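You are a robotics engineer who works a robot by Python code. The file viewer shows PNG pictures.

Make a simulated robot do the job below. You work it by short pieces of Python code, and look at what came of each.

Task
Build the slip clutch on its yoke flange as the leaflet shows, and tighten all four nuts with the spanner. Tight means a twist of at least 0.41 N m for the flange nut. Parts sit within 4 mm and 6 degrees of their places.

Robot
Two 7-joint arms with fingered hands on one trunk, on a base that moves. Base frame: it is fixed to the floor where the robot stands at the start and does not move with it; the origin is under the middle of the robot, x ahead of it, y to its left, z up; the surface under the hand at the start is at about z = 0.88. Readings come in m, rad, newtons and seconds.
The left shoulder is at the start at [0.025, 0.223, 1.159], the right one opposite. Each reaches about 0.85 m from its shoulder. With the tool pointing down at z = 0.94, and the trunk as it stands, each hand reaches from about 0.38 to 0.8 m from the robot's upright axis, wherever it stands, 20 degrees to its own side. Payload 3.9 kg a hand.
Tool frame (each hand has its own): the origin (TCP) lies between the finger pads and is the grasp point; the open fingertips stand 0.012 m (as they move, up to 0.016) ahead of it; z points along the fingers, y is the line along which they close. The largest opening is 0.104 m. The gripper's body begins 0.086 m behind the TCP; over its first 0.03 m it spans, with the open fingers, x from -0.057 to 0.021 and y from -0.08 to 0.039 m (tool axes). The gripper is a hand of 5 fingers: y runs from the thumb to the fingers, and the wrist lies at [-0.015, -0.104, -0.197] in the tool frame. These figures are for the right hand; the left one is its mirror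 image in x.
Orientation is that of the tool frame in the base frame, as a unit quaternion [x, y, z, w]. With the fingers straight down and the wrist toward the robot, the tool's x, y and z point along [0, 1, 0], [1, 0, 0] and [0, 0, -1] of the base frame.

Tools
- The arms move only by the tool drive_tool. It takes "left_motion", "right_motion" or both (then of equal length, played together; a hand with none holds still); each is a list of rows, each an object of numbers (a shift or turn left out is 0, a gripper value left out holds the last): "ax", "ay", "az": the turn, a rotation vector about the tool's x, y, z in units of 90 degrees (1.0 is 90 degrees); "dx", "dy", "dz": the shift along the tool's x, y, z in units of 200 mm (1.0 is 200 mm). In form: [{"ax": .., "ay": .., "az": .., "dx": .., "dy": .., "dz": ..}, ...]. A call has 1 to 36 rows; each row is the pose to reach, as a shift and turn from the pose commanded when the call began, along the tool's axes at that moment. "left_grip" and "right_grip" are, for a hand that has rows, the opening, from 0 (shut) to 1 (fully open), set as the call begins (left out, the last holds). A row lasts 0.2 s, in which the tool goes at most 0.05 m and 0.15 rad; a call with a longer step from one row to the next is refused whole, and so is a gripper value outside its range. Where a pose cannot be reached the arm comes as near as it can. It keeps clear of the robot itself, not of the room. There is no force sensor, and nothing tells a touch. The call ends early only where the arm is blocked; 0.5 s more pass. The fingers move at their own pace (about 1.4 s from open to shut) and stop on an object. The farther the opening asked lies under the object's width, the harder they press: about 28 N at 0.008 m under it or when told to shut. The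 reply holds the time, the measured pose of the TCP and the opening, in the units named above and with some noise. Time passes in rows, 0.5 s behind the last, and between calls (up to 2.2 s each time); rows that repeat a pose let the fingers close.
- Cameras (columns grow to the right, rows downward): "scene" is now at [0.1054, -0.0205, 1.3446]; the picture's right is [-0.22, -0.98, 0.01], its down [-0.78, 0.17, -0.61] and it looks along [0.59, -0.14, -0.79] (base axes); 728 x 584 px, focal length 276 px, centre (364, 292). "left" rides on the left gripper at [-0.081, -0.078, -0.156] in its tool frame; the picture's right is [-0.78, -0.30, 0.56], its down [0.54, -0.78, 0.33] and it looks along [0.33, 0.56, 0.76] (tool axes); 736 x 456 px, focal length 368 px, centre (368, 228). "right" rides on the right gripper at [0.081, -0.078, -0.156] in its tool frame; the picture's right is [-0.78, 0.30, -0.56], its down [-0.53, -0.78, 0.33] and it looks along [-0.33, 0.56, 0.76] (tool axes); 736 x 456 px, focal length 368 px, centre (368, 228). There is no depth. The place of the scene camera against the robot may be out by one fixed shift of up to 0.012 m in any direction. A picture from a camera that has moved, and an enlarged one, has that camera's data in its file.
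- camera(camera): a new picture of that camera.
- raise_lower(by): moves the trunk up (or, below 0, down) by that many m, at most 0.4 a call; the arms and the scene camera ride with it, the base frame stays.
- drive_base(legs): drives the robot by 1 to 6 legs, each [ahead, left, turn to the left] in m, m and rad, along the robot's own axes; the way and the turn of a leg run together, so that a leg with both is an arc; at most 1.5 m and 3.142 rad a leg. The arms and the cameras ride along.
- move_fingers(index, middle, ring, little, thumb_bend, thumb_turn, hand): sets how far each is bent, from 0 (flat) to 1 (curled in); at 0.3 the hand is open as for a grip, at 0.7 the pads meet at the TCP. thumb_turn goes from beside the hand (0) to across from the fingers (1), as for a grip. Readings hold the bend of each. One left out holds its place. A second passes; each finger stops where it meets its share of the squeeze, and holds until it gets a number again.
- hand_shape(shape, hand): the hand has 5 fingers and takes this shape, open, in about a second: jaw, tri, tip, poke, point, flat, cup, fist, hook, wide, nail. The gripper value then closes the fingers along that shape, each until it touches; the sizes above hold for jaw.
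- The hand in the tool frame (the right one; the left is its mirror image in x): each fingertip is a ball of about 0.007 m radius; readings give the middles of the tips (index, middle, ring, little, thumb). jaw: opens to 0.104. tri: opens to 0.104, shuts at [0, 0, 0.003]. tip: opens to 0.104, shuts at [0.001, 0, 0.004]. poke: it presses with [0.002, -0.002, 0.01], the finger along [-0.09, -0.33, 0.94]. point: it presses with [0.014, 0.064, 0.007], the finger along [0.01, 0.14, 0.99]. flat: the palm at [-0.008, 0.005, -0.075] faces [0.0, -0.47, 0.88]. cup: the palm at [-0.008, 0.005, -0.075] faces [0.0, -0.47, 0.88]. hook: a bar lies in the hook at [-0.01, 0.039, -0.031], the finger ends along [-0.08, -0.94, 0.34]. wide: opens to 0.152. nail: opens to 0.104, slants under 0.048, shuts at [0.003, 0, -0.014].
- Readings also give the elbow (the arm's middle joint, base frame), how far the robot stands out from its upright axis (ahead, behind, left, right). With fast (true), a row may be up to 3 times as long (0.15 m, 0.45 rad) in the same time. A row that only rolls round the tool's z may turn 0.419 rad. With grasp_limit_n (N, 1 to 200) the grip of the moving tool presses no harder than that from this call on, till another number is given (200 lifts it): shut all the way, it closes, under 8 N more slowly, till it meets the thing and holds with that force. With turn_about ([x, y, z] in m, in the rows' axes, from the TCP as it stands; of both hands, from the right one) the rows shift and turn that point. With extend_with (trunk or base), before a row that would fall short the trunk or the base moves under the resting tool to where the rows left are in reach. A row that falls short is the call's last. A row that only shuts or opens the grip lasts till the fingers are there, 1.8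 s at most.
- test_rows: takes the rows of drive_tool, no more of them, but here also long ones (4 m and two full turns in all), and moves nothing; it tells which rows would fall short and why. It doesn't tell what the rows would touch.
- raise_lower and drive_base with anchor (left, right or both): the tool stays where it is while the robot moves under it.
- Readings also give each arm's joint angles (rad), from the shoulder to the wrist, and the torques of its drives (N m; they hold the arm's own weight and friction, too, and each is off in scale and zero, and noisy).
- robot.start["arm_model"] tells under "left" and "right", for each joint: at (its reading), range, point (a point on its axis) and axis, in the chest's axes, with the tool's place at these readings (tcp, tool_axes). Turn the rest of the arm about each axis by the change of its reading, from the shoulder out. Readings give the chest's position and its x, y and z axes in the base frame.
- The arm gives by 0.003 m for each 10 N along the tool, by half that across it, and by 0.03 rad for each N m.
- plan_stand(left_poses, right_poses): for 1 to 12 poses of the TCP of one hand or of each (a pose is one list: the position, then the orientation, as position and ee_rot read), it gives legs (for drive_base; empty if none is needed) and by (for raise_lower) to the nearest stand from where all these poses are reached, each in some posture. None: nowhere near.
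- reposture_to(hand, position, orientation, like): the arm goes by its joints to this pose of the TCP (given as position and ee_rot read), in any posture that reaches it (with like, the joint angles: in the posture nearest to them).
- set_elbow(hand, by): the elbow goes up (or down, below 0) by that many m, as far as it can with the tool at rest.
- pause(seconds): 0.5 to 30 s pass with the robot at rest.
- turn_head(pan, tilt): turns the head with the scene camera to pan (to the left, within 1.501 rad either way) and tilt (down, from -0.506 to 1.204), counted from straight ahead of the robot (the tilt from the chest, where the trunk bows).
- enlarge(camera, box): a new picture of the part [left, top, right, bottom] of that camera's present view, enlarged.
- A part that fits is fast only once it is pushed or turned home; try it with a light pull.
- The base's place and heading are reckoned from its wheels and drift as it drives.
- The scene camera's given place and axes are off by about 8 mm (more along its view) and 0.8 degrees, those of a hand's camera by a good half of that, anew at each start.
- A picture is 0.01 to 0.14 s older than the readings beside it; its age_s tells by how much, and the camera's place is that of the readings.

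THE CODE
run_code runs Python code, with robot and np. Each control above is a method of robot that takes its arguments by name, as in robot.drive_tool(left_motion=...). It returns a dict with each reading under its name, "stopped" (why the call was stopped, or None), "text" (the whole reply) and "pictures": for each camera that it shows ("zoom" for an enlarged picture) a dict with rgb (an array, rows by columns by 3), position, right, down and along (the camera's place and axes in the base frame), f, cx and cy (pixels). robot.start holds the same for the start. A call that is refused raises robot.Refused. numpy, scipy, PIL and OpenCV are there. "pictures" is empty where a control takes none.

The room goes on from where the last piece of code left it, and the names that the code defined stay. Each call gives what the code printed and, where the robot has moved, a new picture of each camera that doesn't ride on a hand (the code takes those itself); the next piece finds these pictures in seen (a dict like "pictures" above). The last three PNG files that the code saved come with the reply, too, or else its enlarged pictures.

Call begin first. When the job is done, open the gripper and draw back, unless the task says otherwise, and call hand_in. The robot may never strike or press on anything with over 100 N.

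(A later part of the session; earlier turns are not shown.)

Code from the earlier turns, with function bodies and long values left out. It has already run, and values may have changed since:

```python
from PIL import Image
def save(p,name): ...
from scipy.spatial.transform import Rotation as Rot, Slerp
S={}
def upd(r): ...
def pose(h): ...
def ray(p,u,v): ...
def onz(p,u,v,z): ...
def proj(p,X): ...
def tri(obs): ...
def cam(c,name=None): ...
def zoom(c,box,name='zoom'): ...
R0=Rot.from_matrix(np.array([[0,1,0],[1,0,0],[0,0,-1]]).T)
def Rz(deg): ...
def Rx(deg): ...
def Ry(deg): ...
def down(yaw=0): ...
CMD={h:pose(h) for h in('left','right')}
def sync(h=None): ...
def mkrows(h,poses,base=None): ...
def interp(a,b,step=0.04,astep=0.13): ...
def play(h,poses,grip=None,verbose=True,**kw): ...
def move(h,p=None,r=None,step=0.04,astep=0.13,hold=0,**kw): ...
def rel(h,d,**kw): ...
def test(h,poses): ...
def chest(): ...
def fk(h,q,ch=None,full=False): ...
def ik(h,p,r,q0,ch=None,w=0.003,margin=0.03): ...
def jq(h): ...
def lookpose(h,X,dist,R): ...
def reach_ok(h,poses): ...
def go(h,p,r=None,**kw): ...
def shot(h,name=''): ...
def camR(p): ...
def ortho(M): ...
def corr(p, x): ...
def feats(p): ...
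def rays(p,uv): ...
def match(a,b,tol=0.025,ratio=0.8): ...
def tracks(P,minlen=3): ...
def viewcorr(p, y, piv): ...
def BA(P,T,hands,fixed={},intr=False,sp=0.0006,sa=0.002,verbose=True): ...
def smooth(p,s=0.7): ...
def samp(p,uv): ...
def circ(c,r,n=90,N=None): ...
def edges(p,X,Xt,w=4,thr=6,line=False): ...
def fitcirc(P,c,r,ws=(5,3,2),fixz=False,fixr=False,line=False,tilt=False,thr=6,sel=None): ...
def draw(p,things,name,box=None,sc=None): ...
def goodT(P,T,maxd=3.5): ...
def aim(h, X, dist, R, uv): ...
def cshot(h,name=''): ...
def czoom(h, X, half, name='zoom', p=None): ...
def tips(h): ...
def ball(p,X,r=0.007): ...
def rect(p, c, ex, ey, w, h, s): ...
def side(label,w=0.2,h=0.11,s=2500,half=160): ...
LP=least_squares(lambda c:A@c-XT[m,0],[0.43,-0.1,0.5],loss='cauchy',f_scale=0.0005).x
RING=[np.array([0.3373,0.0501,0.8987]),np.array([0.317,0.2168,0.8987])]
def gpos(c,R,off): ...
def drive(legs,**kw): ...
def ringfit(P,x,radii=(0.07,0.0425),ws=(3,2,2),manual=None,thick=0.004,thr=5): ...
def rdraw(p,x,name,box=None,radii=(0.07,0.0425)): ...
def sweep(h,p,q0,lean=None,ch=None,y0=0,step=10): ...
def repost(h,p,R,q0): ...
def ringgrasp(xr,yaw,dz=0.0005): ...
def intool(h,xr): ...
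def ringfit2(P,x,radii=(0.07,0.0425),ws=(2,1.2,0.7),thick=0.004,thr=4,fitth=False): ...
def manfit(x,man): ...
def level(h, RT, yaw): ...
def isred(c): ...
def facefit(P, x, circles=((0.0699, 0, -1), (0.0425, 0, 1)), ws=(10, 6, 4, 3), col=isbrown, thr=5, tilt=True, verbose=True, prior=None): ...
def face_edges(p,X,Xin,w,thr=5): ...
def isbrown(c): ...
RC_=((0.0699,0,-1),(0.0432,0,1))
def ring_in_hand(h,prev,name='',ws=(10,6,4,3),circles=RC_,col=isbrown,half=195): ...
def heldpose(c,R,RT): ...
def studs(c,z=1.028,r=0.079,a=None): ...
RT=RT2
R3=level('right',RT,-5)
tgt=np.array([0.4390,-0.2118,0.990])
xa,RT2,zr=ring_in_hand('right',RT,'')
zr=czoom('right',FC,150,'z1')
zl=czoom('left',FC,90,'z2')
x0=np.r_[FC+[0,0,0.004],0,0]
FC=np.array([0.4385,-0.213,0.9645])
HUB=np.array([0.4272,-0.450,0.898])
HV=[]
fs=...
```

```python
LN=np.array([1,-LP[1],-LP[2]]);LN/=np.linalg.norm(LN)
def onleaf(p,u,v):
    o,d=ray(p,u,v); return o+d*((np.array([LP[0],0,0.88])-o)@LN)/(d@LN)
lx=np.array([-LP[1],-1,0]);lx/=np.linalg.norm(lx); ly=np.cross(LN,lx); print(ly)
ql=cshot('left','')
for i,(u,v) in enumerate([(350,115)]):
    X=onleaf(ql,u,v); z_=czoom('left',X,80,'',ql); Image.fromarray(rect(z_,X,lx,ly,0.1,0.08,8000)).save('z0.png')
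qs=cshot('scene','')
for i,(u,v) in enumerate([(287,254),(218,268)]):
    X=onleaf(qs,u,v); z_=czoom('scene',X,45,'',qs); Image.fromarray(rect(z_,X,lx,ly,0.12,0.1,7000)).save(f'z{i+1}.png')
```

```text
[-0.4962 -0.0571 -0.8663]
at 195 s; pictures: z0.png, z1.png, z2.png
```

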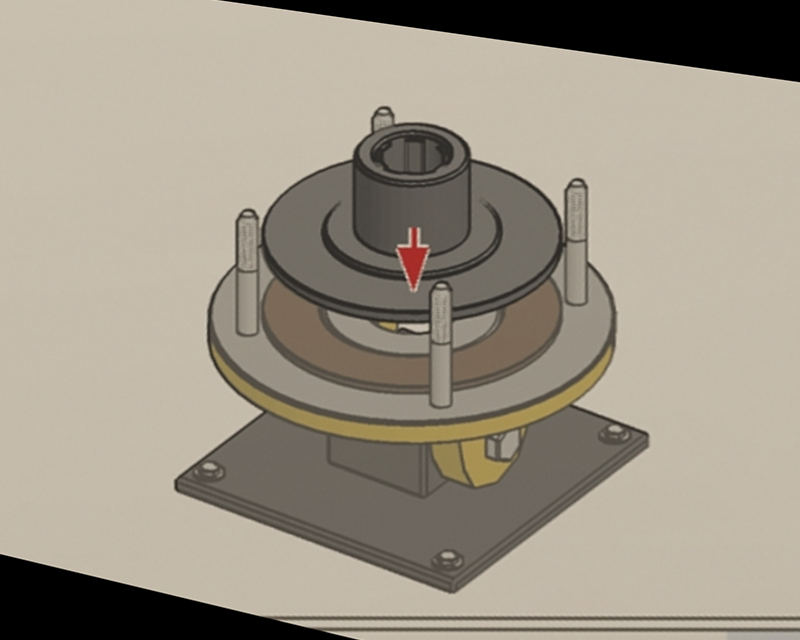

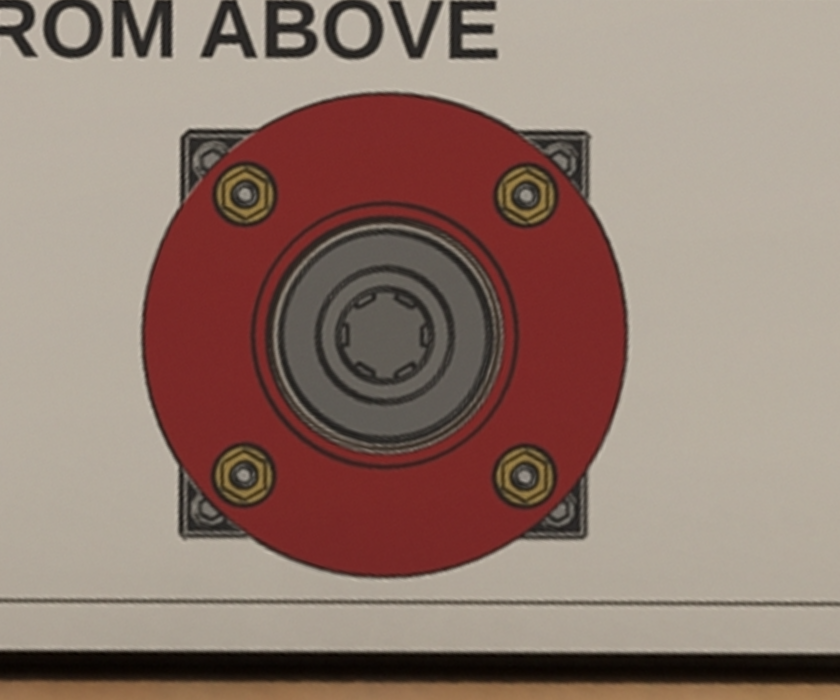

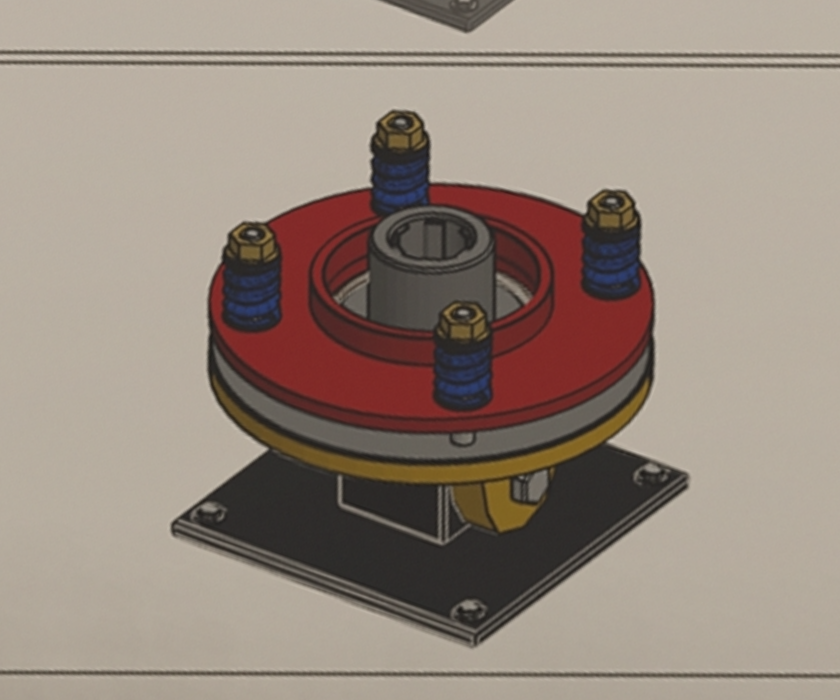

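```python
k=0.736
P_=np.array([onz(HV[0],u*k,v*k,0.940) for u,v in[(486,213),(561,212),(605,270),(577,332),(500,338),(452,277)]]); c_=P_.mean(0); an=np.degrees(np.arctan2(*(P_-c_)[:,[1,0]].T)); print(c_,an,an%60)
spl=np.mean(an%60); dyaw=(36.6-spl+30)%60-30; print('turn by',dyaw)
HUB=np.array([0.4272,-0.4505,0.899])
yg=7-dyaw; Rg=down(yg)
pg=gpos([HUB[0],HUB[1],0.928],Rg,[0,-0.001,0.0038])
go('right',pg+[0,0,0.06],Rg,grip=0.72); go('right',pg,step=0.012)
zr=czoom('right',HUB+[0,0,0.02],195,'z0')
print(fitcirc([zr],HUB,0.0698,ws=(8,5,3),fixr=True),fitcirc([zr],HUB+[0,0,0.043],0.0255,ws=(8,5,3),fixr=True))
move('right',grip=0.0,hold=6,grasp_limit_n=8); move('right',grip=0.0,hold=3,grasp_limit_n=200); print(S['right_fingertips'],S['right_joint torques'])
rel('right',[0,0,0.012],step=0.003,hold=2); print(S['right_joint torques'])
zr=czoom('right',HUB+[0,0,0.03],195,'z1')
```

```text
[ 0.4295 -0.4511  0.94  ] [  55.7272   -3.5093  -63.6391 -123.541   176.5422  116.7929] [55.7272 56.4907 56.3609 56.459  56.5422 56.7929]
turn by -19.795478802326897
right at [ 0.4272 -0.4497  0.9917] err mm [-0.9  0.3 -0.1] deg [ 0.1 -0.1 -0.3] w 0.0764 t 196.8
right at [ 0.4272 -0.4491  0.9309] err mm [-0.9  0.9 -0.9] deg [ 0.3  0.1 -0.1] w 0.0752 t 198.2
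(array([ 0.4279, -0.4502,  0.899 ,  0.0698]), 0.24, 72) (array([ 0.4278, -0.45  ,  0.9434,  0.0255]), 0.25, 88)
right at [ 0.4273 -0.4501  0.9304] err mm [-0.8 -0.1 -1.4] deg [ 0.3  0.1 -0.1] w 0.0469 t 201.4
right at [ 0.4273 -0.4503  0.9305] err mm [-0.8 -0.3 -1.3] deg [ 0.4 -0.1 -0.1] w 0.0395 t 202.3
[[0.0094, 0.0289, 0.0037], [-0.0102, 0.0269, 0.0039], [-0.0251, -0.0039, -0.0647], [-0.0372, -0.0057, -0.0695], [-0.0005, -0.0309, 0.0028]] [11.63, 2.59, 6.51, 0.24, 0.26, 0.16, 0.02]
right at [ 0.4274 -0.4498  0.9442] err mm [-0.7  0.2  0.4] deg [ 0.3  0.1 -0.1] w 0.0377 t 204.4
[18.27, 1.64, 12.68, 0.51, 0.81, 1.67, 0.19]
at 204 s; pictures: scene, z0.png, z1.png
```

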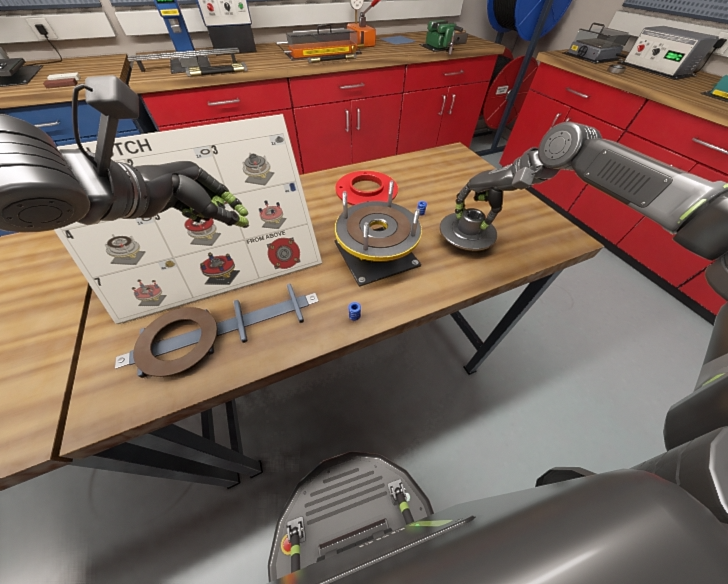

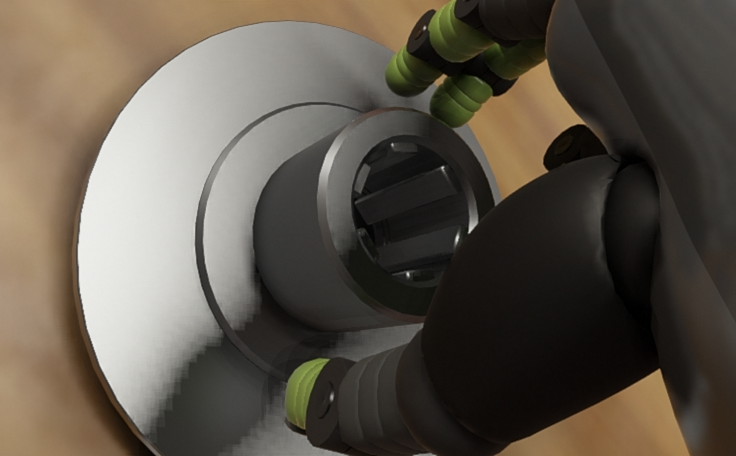

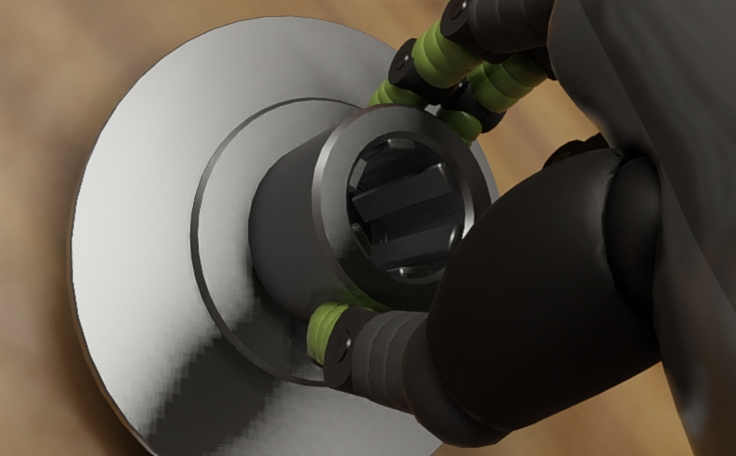

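```python
HC=((0.0698,0,-1),(0.0403,0.003,-1),(0.0255,0.0435,-1))
def isgrey(c): return (np.abs(c[:,0]-c[:,2])<0.16*c[:,1]+4)&(c[:,1]>38)
xh=facefit([zr],np.r_[0.4275,-0.450,0.9125,0,0],circles=HC,col=isgrey,ws=(8,6,4,3)); HT=intool('right',xh)
def cdraw(p,x,circles,name,extra=[]):
    N=Rot.from_rotvec([x[3],x[4],0]); draw(p,[circ(x[:3]+N.apply([0,0,hh]),r,90,N) for r,hh,_ in circles]+extra,name)
cdraw(zr,xh,HC,'z0')
R1=level('right',HT,yg); R2=level('right',HT,7)
move('right',heldpose([0.4275,-0.45,1.075],R1,HT),R1,step=0.015)
move('right',heldpose([FC[0],FC[1],1.075],R2,HT),R2,step=0.015,astep=0.05)
p,r=pose('right'); zr=czoom('right',p+r.apply(HT[0]),200,'')
xh=facefit([zr],np.r_[p+r.apply(HT[0]),0,0],circles=HC,col=isgrey,ws=(8,6,4,3)); HT2=intool('right',xh); cdraw(zr,xh,HC,'z1')
ql=cshot('left','z2')
```

```text
fit [ 0.4264 -0.4481  0.9106] tilt deg [0.02 0.37] res 0.28 270
ring centre in tool [ 1.7793 -0.2021 33.6279] normal [ 0.0022  0.007  -1.    ]
  tip 0 above top 30.0 mm, radius 29.1
  tip 1 above top 30.5 mm, radius 28.9
  tip 4 above top 30.3 mm, radius 32.2
right at [ 0.4271 -0.4521  1.1092] err mm [-1.2 -0.4  0.6] deg [ 0.   0.4 -0.1] w 0.0373 t 207.1
right at [ 0.438  -0.2152  1.1064] err mm [-0.7 -0.4 -2.2] deg [0.1 0.4 0.4] w 0.0366 t 211.1
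fit [ 0.4365 -0.212   1.0715] tilt deg [0.69 0.82] res 0.29 264
ring centre in tool [ 3.1875 -1.1241 34.8969] normal [-0.0081  0.0129 -0.9999]
  tip 0 above top 30.8 mm, radius 29.0
  tip 1 above top 30.3 mm, radius 29.6
  tip 4 above top 31.5 mm, radius 31.8
at 211 s; pictures: scene, z0.png, z1.png, z2.png
```

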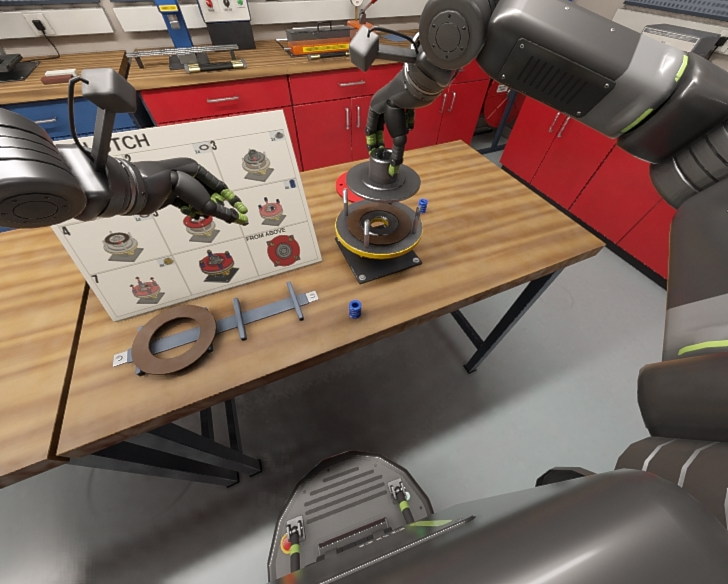

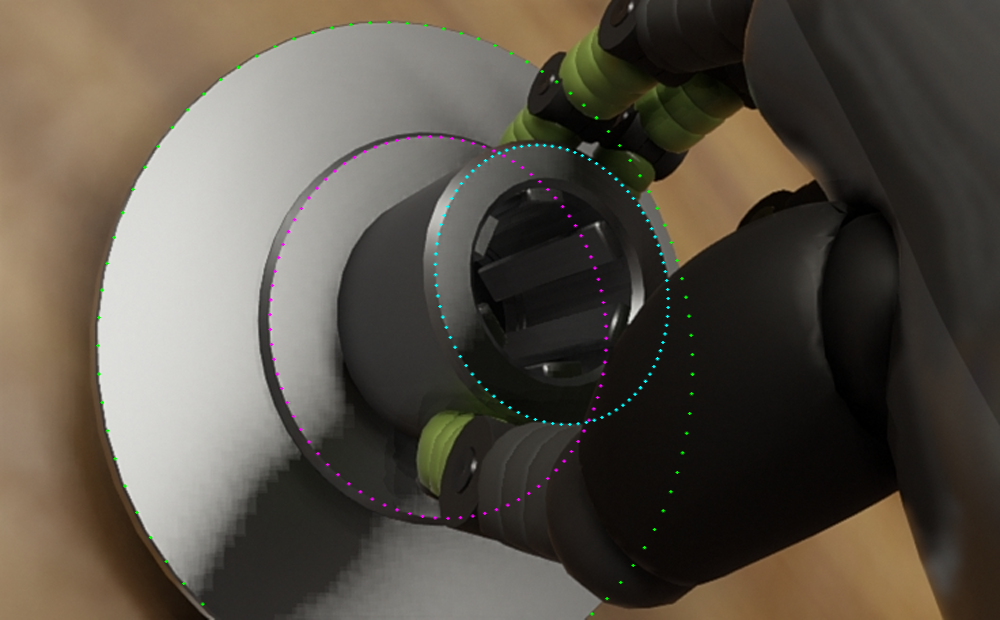

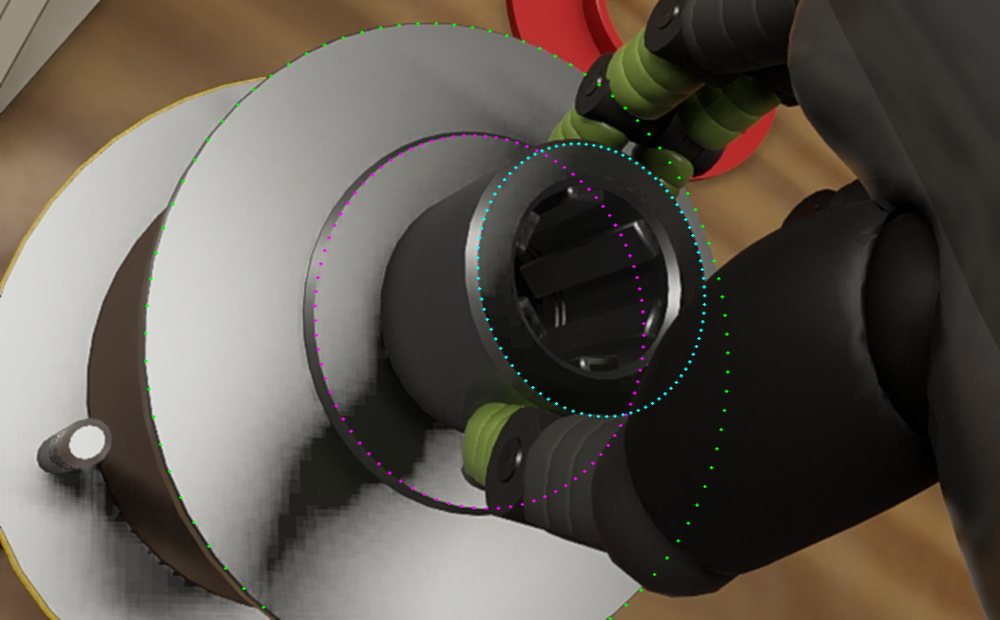

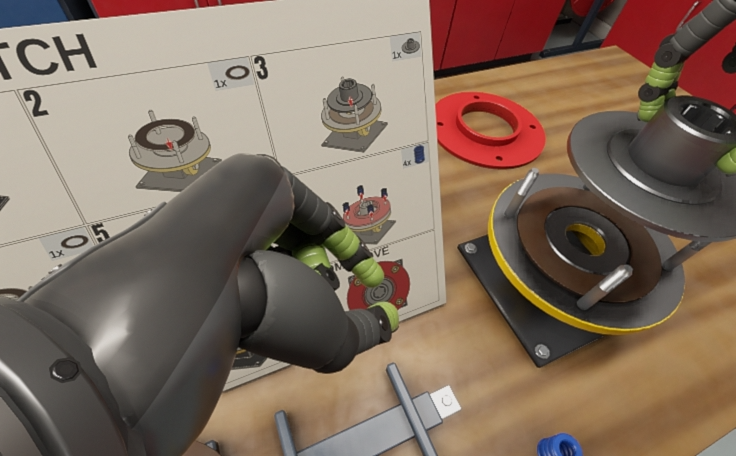

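```python
HT=HT2; R2=level('right',HT,7)
def flange_fit(z_,c,name=None,extra=[]):
    # the flange's grey face up to the yellow rim
    x=facefit([z_],np.r_[c,0,0],circles=((0.0947,0,-1),),col=isgrey,ws=(10,6,4,3),prior=[0,0,1e5,1e5,1e5],verbose=False); print('flange',x[:3]); return x
def hubcheck(names=('z0','z1')):
    p,r=pose('right'); c=p+r.apply(HT[0]); out=[]
    for h,half,nm in(('right',230,names[0]),('left',115,names[1])):
        z_=czoom(h,(c+FC)/2,half,''); x=facefit([z_],np.r_[c,0,0],circles=HC,col=isgrey,ws=(10,6,4,3)); f=flange_fit(z_,FC)
        cdraw(z_,x,HC,nm,[circ(f[:3],0.0947,180)]); print(h,'hub - flange mm',(x[:3]-f[:3])*1000); out.append((x,f))
    return out
move('right',heldpose([FC[0],FC[1],1.045],R2,HT),R2,step=0.008)
move('right',heldpose([FC[0],FC[1],0.998],R2,HT),R2,step=0.006)
o=hubcheck()
```

```text
right at [ 0.4391 -0.2153  1.0793] err mm [-0.4  0.5 -0.6] deg [-0.2  0.  -0.3] w 0.0367 t 212.8
right at [ 0.4378 -0.215   1.0325] err mm [-1.7  0.8 -0.4] deg [-0.1 -0.  -0.2] w 0.0366 t 214.7
fit [ 0.4382 -0.2136  0.9993] tilt deg [ 0.05 -0.37] res 0.28 277
flange [ 0.4387 -0.2143  0.9645]
right hub - flange mm [-0.5711  0.6454 34.7772]
fit [ 0.4383 -0.213   0.9995] tilt deg [ 0.49 -0.42] res 0.51 411
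flange [ 0.4381 -0.214   0.9645]
left hub - flange mm [ 0.2054  1.0159 34.9804]
at 215 s; pictures: scene, z0.png, z1.png
```

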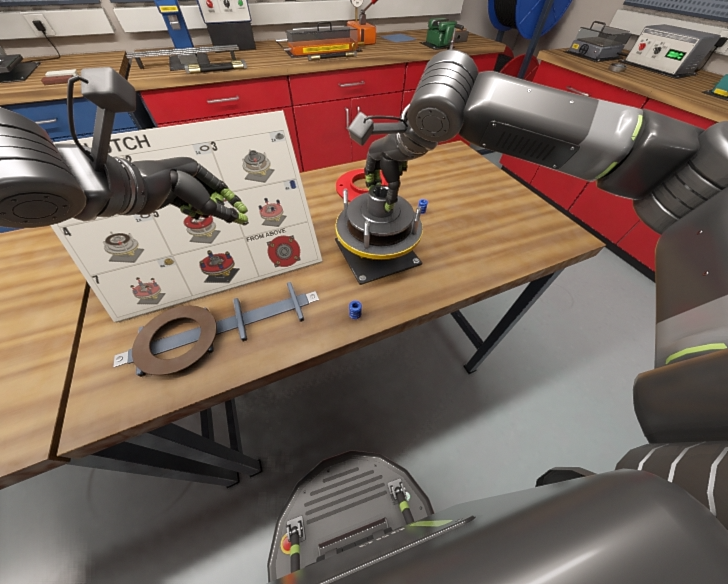

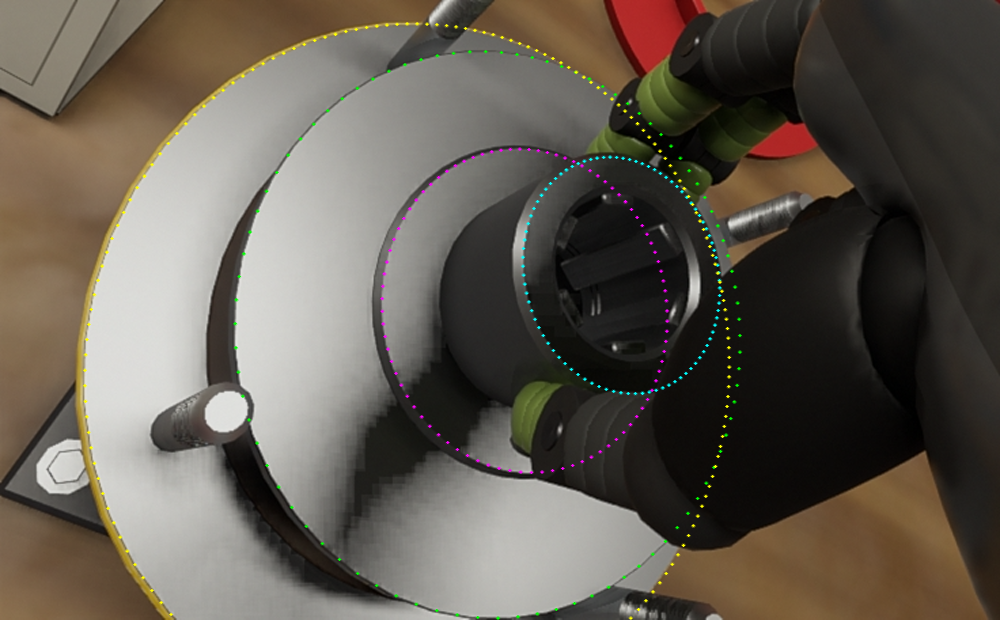

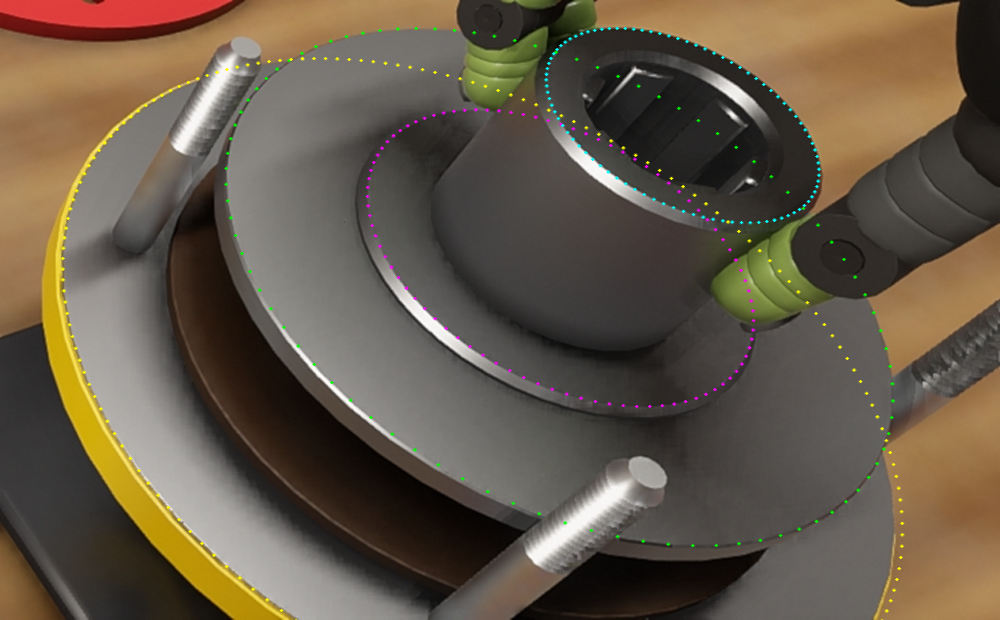

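```python
def jac(h):
    q=jq(h); p0,r0=fk(h,q); J=np.zeros((6,7))
    for i in range(7):
        d=q.copy(); d[i]+=1e-5; p,r=fk(h,d); J[:3,i]=(p-p0)/1e-5; J[3:,i]=(r*r0.inv()).as_rotvec()/1e-5
    return J
def tq(h,n=3):
    t=[np.array(S[h+'_joint torques'])]
    for i in range(n-1): upd(robot.pause(seconds=0.5)); t.append(np.array(S[h+'_joint torques']))
    return np.mean(t,0)
SIG=np.array([0.3,0.3,0.3,0.25,0.04,0.03,0.03])
def force(h,dt):
    # force at the TCP that the surroundings put on the hand, from a change of torques
    J=jac(h)[:3].T; return -np.linalg.lstsq(J/SIG[:,None],dt/SIG,rcond=None)[0]
rel('right',[0.0002,-0.0007,-0.004],verbose=False); t0_=tq('right')
for i in range(7):
    rel('right',[0,0,-0.003],step=0.0015); F=force('right',tq('right',2)-t0_); print('   F',F.round(1),'disc top',(pose('right')[0][2]-HT[0][2]).round(4))
    if F[2]>7: break
o=hubcheck()
```

```text
right at [ 0.4404 -0.2166  1.0276] err mm [ 0.7 -0.1  1.7] deg [-0.1 -0.1 -0.2] w 0.0366 t 217.2
   F [-0.1 -0.4  0.4] disc top 0.9923
right at [ 0.4393 -0.2174  1.0228] err mm [-0.4 -0.9 -0.1] deg [-0.1 -0.1 -0.2] w 0.0366 t 218.3
   F [-0.5 -0.2  0.8] disc top 0.9881
right at [ 0.4386 -0.2156  1.0191] err mm [-1.1  0.9 -0.8] deg [-0.2  0.  -0. ] w 0.0366 t 219.6
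   F [-0.5 -0.2  0.6] disc top 0.9844
right at [ 0.4387 -0.216   1.0187] err mm [-1.   0.5  1.8] deg [-0.1 -0.  -0.2] w 0.0366 t 220.8
   F [-0.8  0.5  2.1] disc top 0.9837
right at [ 0.4397 -0.2164  1.0131] err mm [-0.   0.1 -0.8] deg [-0.2  0.  -0. ] w 0.0375 t 222.1
   F [-0.8  0.9  0.9] disc top 0.9783
right at [ 0.4399 -0.2168  1.0095] err mm [ 0.2 -0.3 -1.4] deg [-0.1 -0.1 -0.2] w 0.0369 t 223.4
   F [-1.4  1.2  1.1] disc top 0.9746
right at [ 0.4386 -0.2147  1.0086] err mm [-1.1  1.8  0.7] deg [ 0.2  0.  -0.1] w 0.0369 t 224.6
   F [-1.3  2.6  2.1] disc top 0.9737
fit [ 0.4388 -0.213   0.9755] tilt deg [1.05 0.12] res 0.25 246
flange [ 0.4391 -0.2131  0.9645]
right hub - flange mm [-0.2639  0.0876 11.0163]
fit [ 0.4379 -0.2132  0.9752] tilt deg [ 1.14 -0.23] res 0.37 407
flange [ 0.4367 -0.2133  0.9645]
left hub - flange mm [ 1.2416  0.1158 10.7101]
at 225 s; pictures: scene, z0.png, z1.png
```

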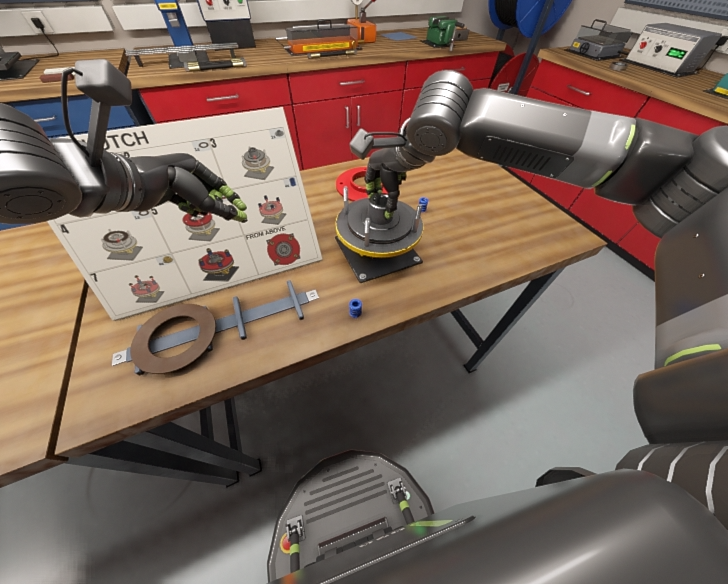

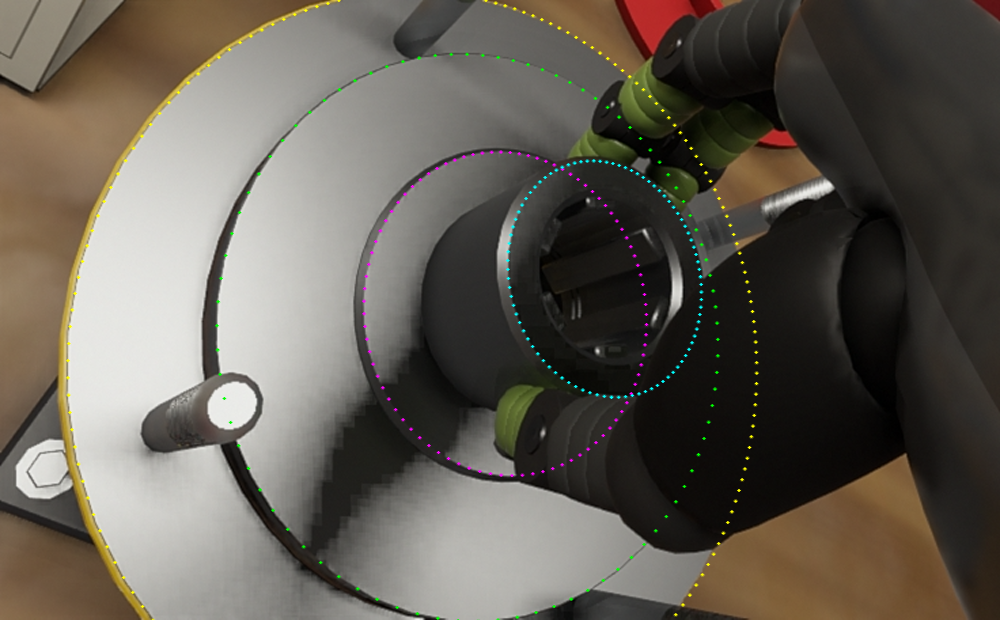

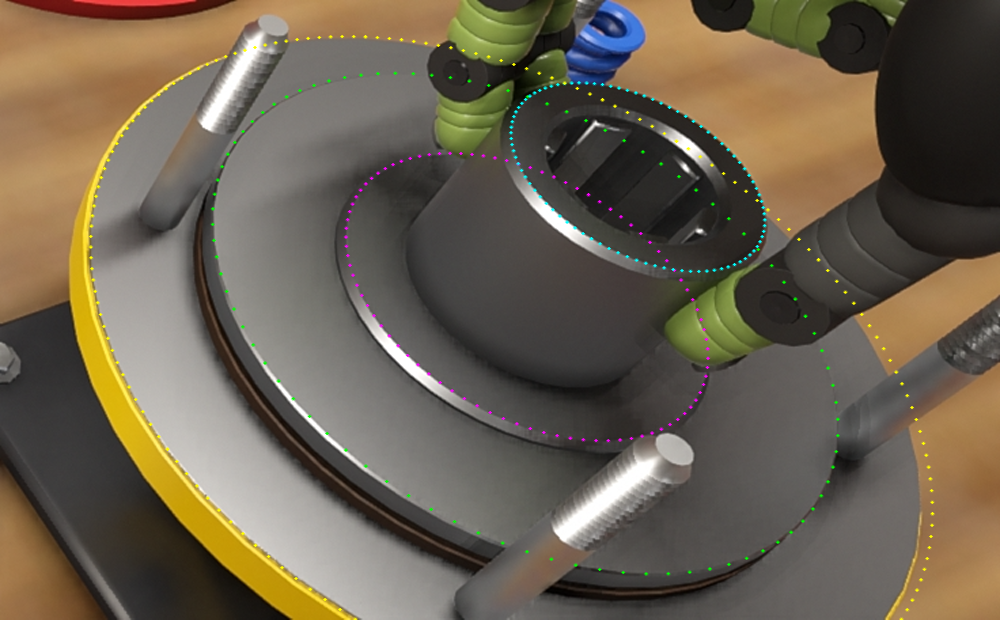

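```python
rel('right',[0,0.0005,-0.002],step=0.001); print(force('right',tq('right',2)-t0_))
move('right',grip=0.68,hold=4)
rel('right',[0,0,0.07],step=0.015)
go('right',[0.36,-0.26,1.1],down(0))
for h,half,nm in(('right',150,'z0'),('left',100,'z1')):
    z_=czoom(h,FC+[0,0,0.025],half,''); x=facefit([z_],np.r_[FC+[0,0,0.01],0,0],circles=HC,col=isgrey,ws=(10,6,4,3)); f=flange_fit(z_,FC); print((x[:3]-f[:3])*1000); save(z_,nm+'.png')
    if h=='right': Image.fromarray(rect(z_,x[:3]+[0,0,0.041],Rz(6.6).apply([0,-1,0]),Rz(6.6).apply([-1,0,0]),0.07,0.07,6000)).save('z2.png')
```

```text
right at [ 0.4393 -0.2149  1.0082] err mm [-0.4  1.1  2.3] deg [-0.2  0.  -0.2] w 0.037 t 226.1
[-0.9391  2.6338  3.6342]
right at [ 0.4397 -0.2164  1.0061] err mm [-0.  -0.4  0.2] deg [-0.1 -0.1 -0.1] w 0.073 t 229.4
right at [ 0.4396 -0.2151  1.0755] err mm [-0.1  0.9 -0.4] deg [-0.1 -0.1 -0.1] w 0.0731 t 230.8
right at [ 0.3609 -0.2602  1.1002] err mm [ 0.9 -0.2  0.2] deg [0.3 0.  0. ] w 0.0731 t 232.2
fit [ 0.4389 -0.2145  0.9749] tilt deg [0.   0.32] res 0.28 504
flange [ 0.439  -0.2149  0.9645]
[-0.0554  0.36   10.3775]
fit [ 0.4379 -0.2131  0.9742] tilt deg [0.49 0.16] res 0.44 439
flange [ 0.4367 -0.2107  0.9645]
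[ 1.1813 -2.3995  9.6555]
at 232 s; pictures: scene, z0.png, z2.png, z1.png
```

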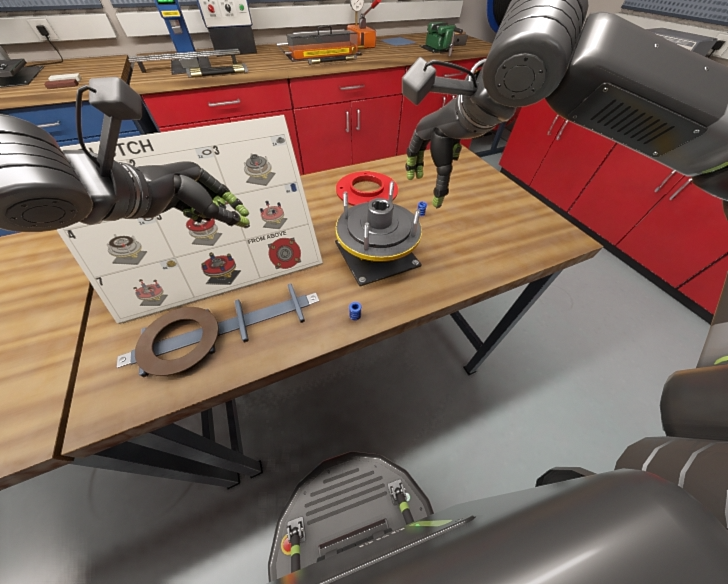

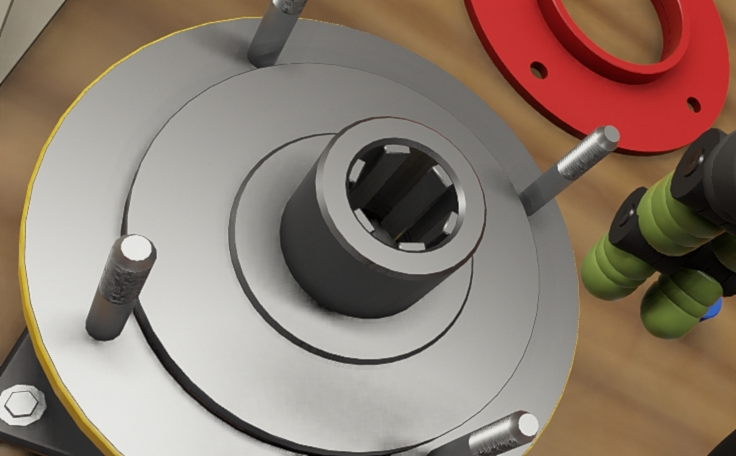

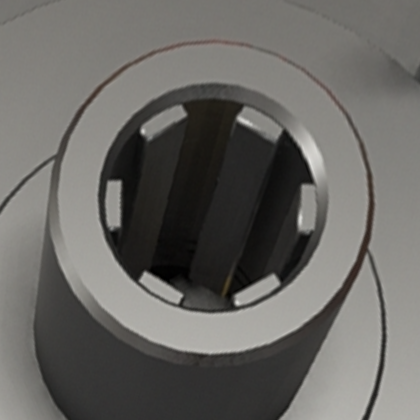

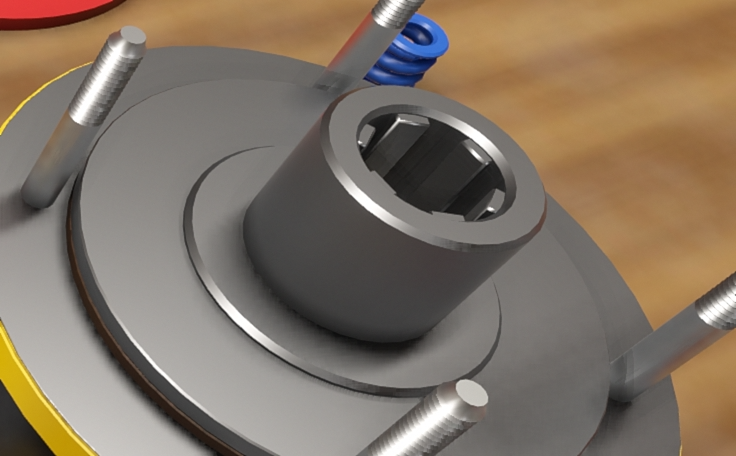

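```python
FC=np.array([0.4385,-0.2135,0.9645])
RING[1]=np.array([0.316,0.2152,0.8988])
def lean(yaw,l): return Rz(yaw)*Ry(-l)*R0
def path(h,way,step=0.04,astep=0.13):
    a=CMD[h]; ps=[]
    for b in way: b=(np.array(b[0],float),b[1]); ps+=interp(a,b,step,astep); a=b
    return ps
def tst(h,way):
    ps=path(h,way,0.06,0.2); t=test(h,ps[:36]).split('\n')[0]; print(h,len(ps),t); return 'every row' in t
for h,y1,y2 in[('right',15,-5),('left',0,19)]:
    pg=RING[1]-Rz(y1).apply([0.056,0,0]); pf=FC-Rz(y2).apply([0.056,0,0])+[0,0,0.022]
    tst(h,[(pg+[0,0,0.15],down(y1)),(pg,down(y1)),(pg+[0,0,0.17],down(y1)),(pf+[0,0,0.08],down(y2)),(pf,lean(y2,28))])
```

```text
right 25 right hand would fall short: row 14, 15, 16, 17, 18, 19, 20, 21, 22, 23 (row 14: the arm would meet the other arm; short by 0.007 m and 0.0 rad; another posture of the arm reaches the last pose; with extend_with the robot looks for a place from which the rows are in reach)
left 21 left hand would fall short: row 18, 19, 20, 21 (row 18: the arm would meet the robot's body; short by 0.053 m and 0.035 rad; no clear posture reaches the last pose from here; it does with the base -0.071 m ahead and -0.071 to the left; it does with the tool turned by [-0.227, -0.07, -0.122] rad about the base axes; with extend_with the robot looks for a place from which the rows are in reach)
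at 232 s; pictures: scene
```

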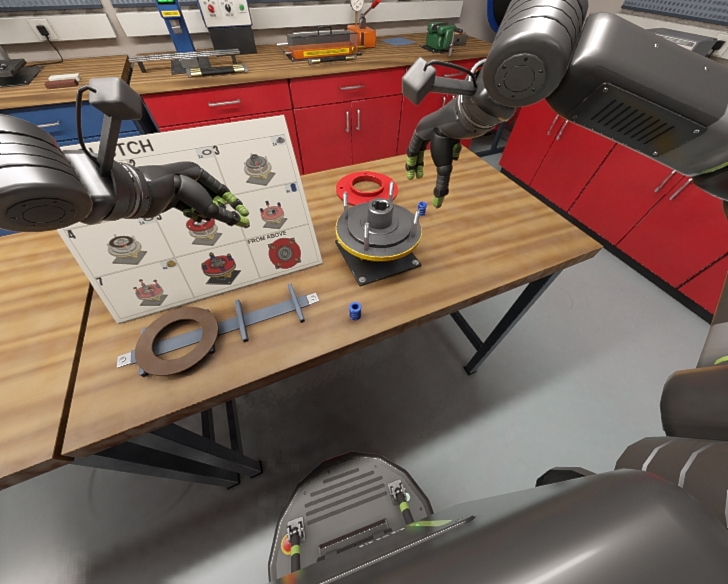

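```python
go('left',[0.28,0.50,1.12],Rx(-40)*down(0))
y1=22
pg=RING[1]-Rz(y1).apply([0.056,0,0]); pf=FC-Rz(-5).apply([0.056,0,0])+[0,0,0.022]
tst('right',[([0.28,-0.1,1.1],down(10)),(pg+[0,0,0.15],down(y1)),(pg,down(y1)),(pg+[0,0,0.17],down(y1)),(pf+[0,0,0.08],down(-5)),(pf,lean(-5,28))])
go('right',[0.28,-0.1,1.1],down(10),grip=0.37); go('right',pg+[0,0,0.10],down(y1))
z1_=czoom('right',RING[1],150,''); xr=facefit([z1_],np.r_[RING[1],0,0],circles=RC_,ws=(12,8,6,4,3))
go('right',pg+[0,0,0.03],down(y1),step=0.02)
z2_=czoom('right',RING[1],190,''); xr=facefit([z2_],np.r_[RING[1],0,0],circles=RC_,ws=(12,8,6,4,3)); rdraw(z2_,xr,'z0')
p,R=aim('left',RING[1]+[-0.03,0,0],0.42,Rx(-45)*down(0),(590,230)); print(p)
```

```text
left at [0.2804 0.5    1.1189] err mm [ 0.4  0.  -1.1] deg [0.1 0.2 0.2] w 0.0116 t 235.2
right 24 every row is in reach
right at [ 0.2796 -0.0997  1.0998] err mm [-0.4  0.3 -0.2] deg [-0.1 -0.1 -0. ] w 0.0383 t 237.4
right at [0.2645 0.1932 0.9991] err mm [ 0.4 -1.   0.3] deg [-0.2 -0.1  0. ] w 0.0384 t 239.5
fit [0.3162 0.2167 0.8975] tilt deg [0.04 0.15] res 0.29 308
right at [0.2652 0.1943 0.9289] err mm [1.1 0.1 0.1] deg [-0.2 -0.1  0. ] w 0.0384 t 241.4
fit [0.3147 0.2168 0.897 ] tilt deg [-0.04 -0.14] res 0.48 278
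[0.2294 0.4763 0.9754]
at 241 s; pictures: scene, z0.png
```

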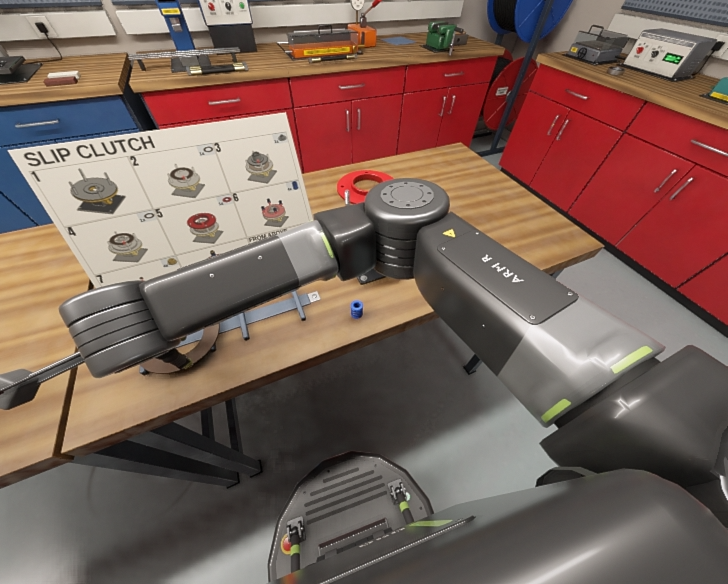

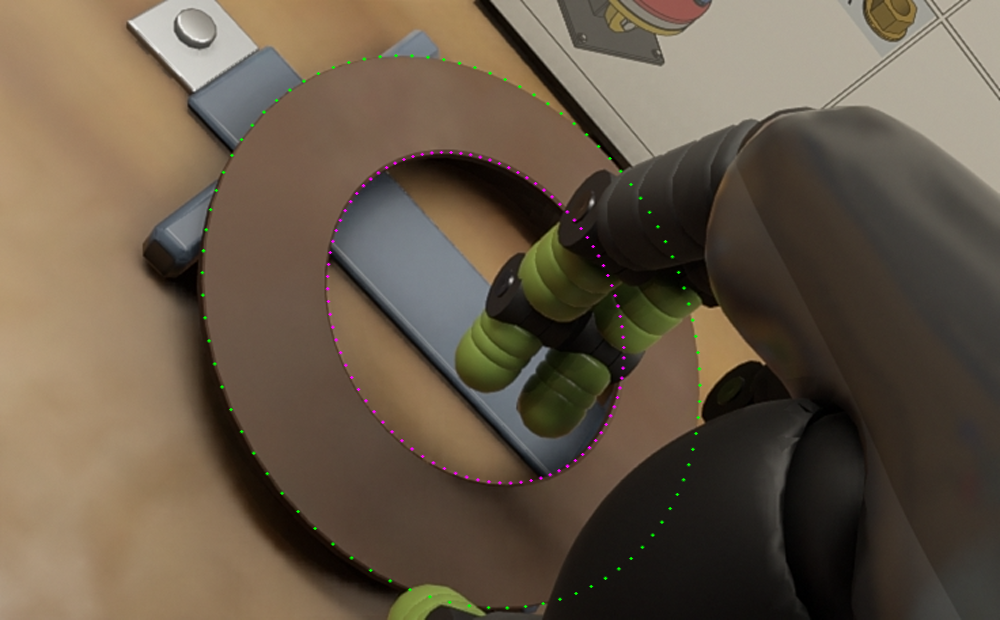

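```python
xr=np.array([0.3153,0.2168,0.8973,0,0])
pg,Rg=ringgrasp(xr,y1,dz=-0.0003)
go('right',pg,Rg,step=0.006,hold=1)
z2_=czoom('right',xr[:3],195,''); xb=facefit([z2_],xr,circles=RC_,ws=(8,6,4,3)); RT=intool('right',xb); rdraw(z2_,xb,'z0')
```

```text
right at [0.2657 0.1972 0.8981] err mm [ 1.7  1.1 -0.7] deg [-0.3  0.   0. ] w 0.0384 t 242.9
fit [0.3167 0.2168 0.8979] tilt deg [-0.41 -0.02] res 0.31 253
ring centre in tool [-0.9774 54.6252  0.1162] normal [ 0.0028  0.0002 -1.    ]
  tip 0 above top -4.2 mm, radius 29.9
  tip 1 above top -4.2 mm, radius 29.9
  tip 4 above top -3.3 mm, radius 81.4
at 243 s; pictures: scene, z0.png
```

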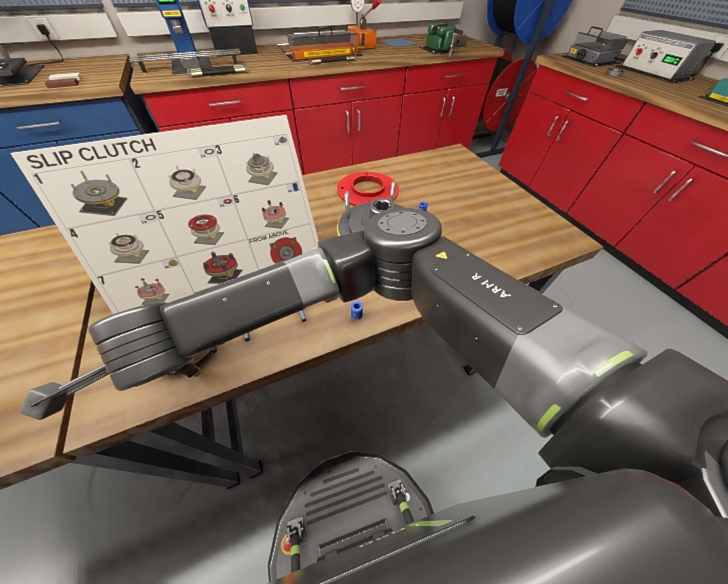

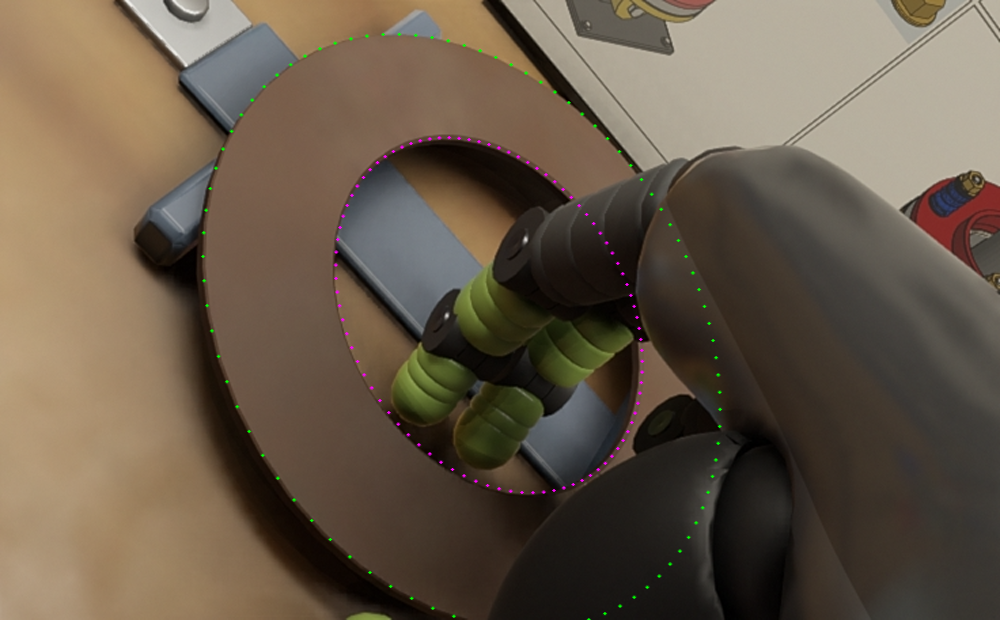

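```python
rel('right',[-0.0005,0,0.0015],hold=1)
move('right',grip=0.0,hold=8,grasp_limit_n=5); move('right',grip=0.0,hold=3,grasp_limit_n=10); print(S['right_fingertips'])
rel('right',[0,0,0.016],step=0.002,hold=1)
xa,RT,zr=ring_in_hand('right',(np.array([0,0.055,0.003]),np.array([0,0.03,-0.9995])),'z0',ws=(14,10,6,4,3))
```

```text
right at [0.2637 0.1971 0.9003] err mm [0.2 1.  0. ] deg [-0.2 -0.1  0. ] w 0.0384 t 243.6
right at [0.2639 0.197  0.9002] err mm [ 0.4  0.9 -0.1] deg [-0.2 -0.1  0. ] w 0.0252 t 246.0
right at [0.2638 0.1971 0.9004] err mm [0.3 1.  0.1] deg [-0.2 -0.1  0. ] w 0.0223 t 246.9
[[0.0078, 0.0189, 0.0037], [-0.0098, 0.0179, 0.0042], [-0.0248, -0.0043, -0.0651], [-0.037, -0.0062, -0.0693], [0.0011, -0.0202, 0.003]]
right at [0.2645 0.1961 0.9169] err mm [1.  0.  0.6] deg [-0.1 -0.1  0. ] w 0.0171 t 249.2
fit [0.3239 0.2156 0.9026] tilt deg [-14.89  -3.43] res 1.08 105
ring centre in tool [-4.1854 62.3796 14.3738] normal [ 0.2588  0.0425 -0.965 ]
  tip 0 above top 13.8 mm, radius 52.0
  tip 1 above top 9.2 mm, radius 54.2
  tip 4 above top 13.1 mm, radius 68.1
at 250 s; pictures: scene, z0.png
```

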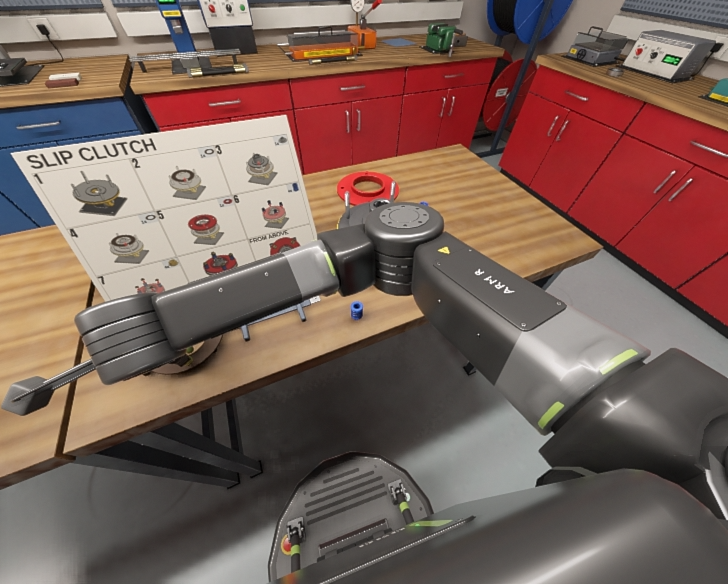

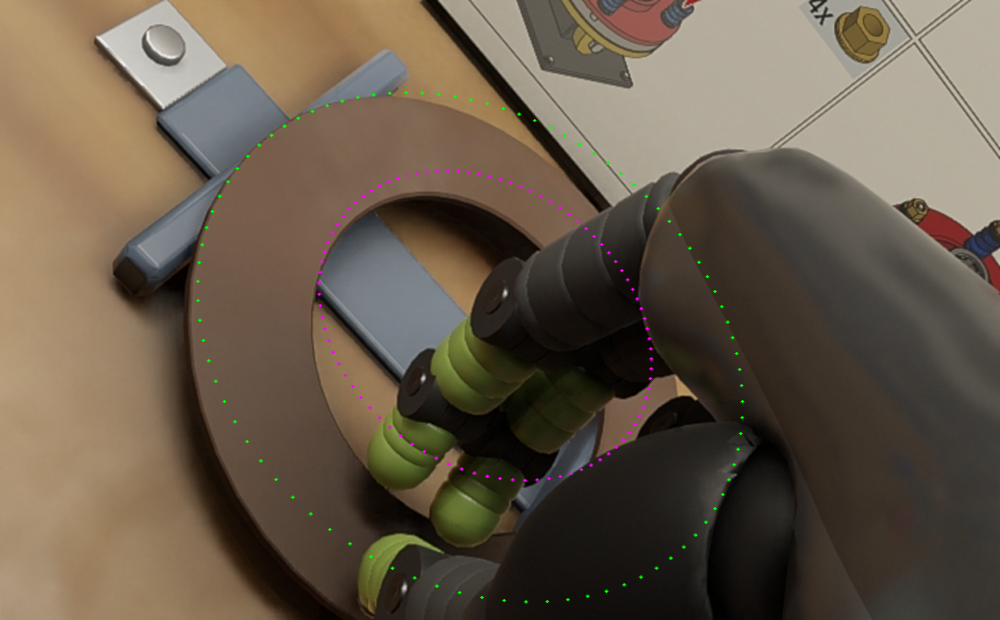

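```python
rel('right',[0,0,0.035],step=0.02); move('right',grip=0.37,hold=3)
z2_=czoom('right',RING[1],190,''); xr=facefit([z2_],xr+[-0.003,-0.003,0,0,0],circles=RC_,ws=(24,16,12,8,6,4,3)); rdraw(z2_,xr,'z0')
```

```text
right at [0.2638 0.196  0.9519] err mm [ 0.3 -0.1  0.6] deg [-0.2 -0.1  0. ] w 0.0001 t 250.5
right at [0.264  0.196  0.9517] err mm [ 0.5 -0.1  0.4] deg [-0.2 -0.1  0. ] w 0.0368 t 252.2
fit [0.3165 0.2118 0.8953] tilt deg [-0.01 -0.73] res 0.48 263
at 252 s; pictures: scene, z0.png
```

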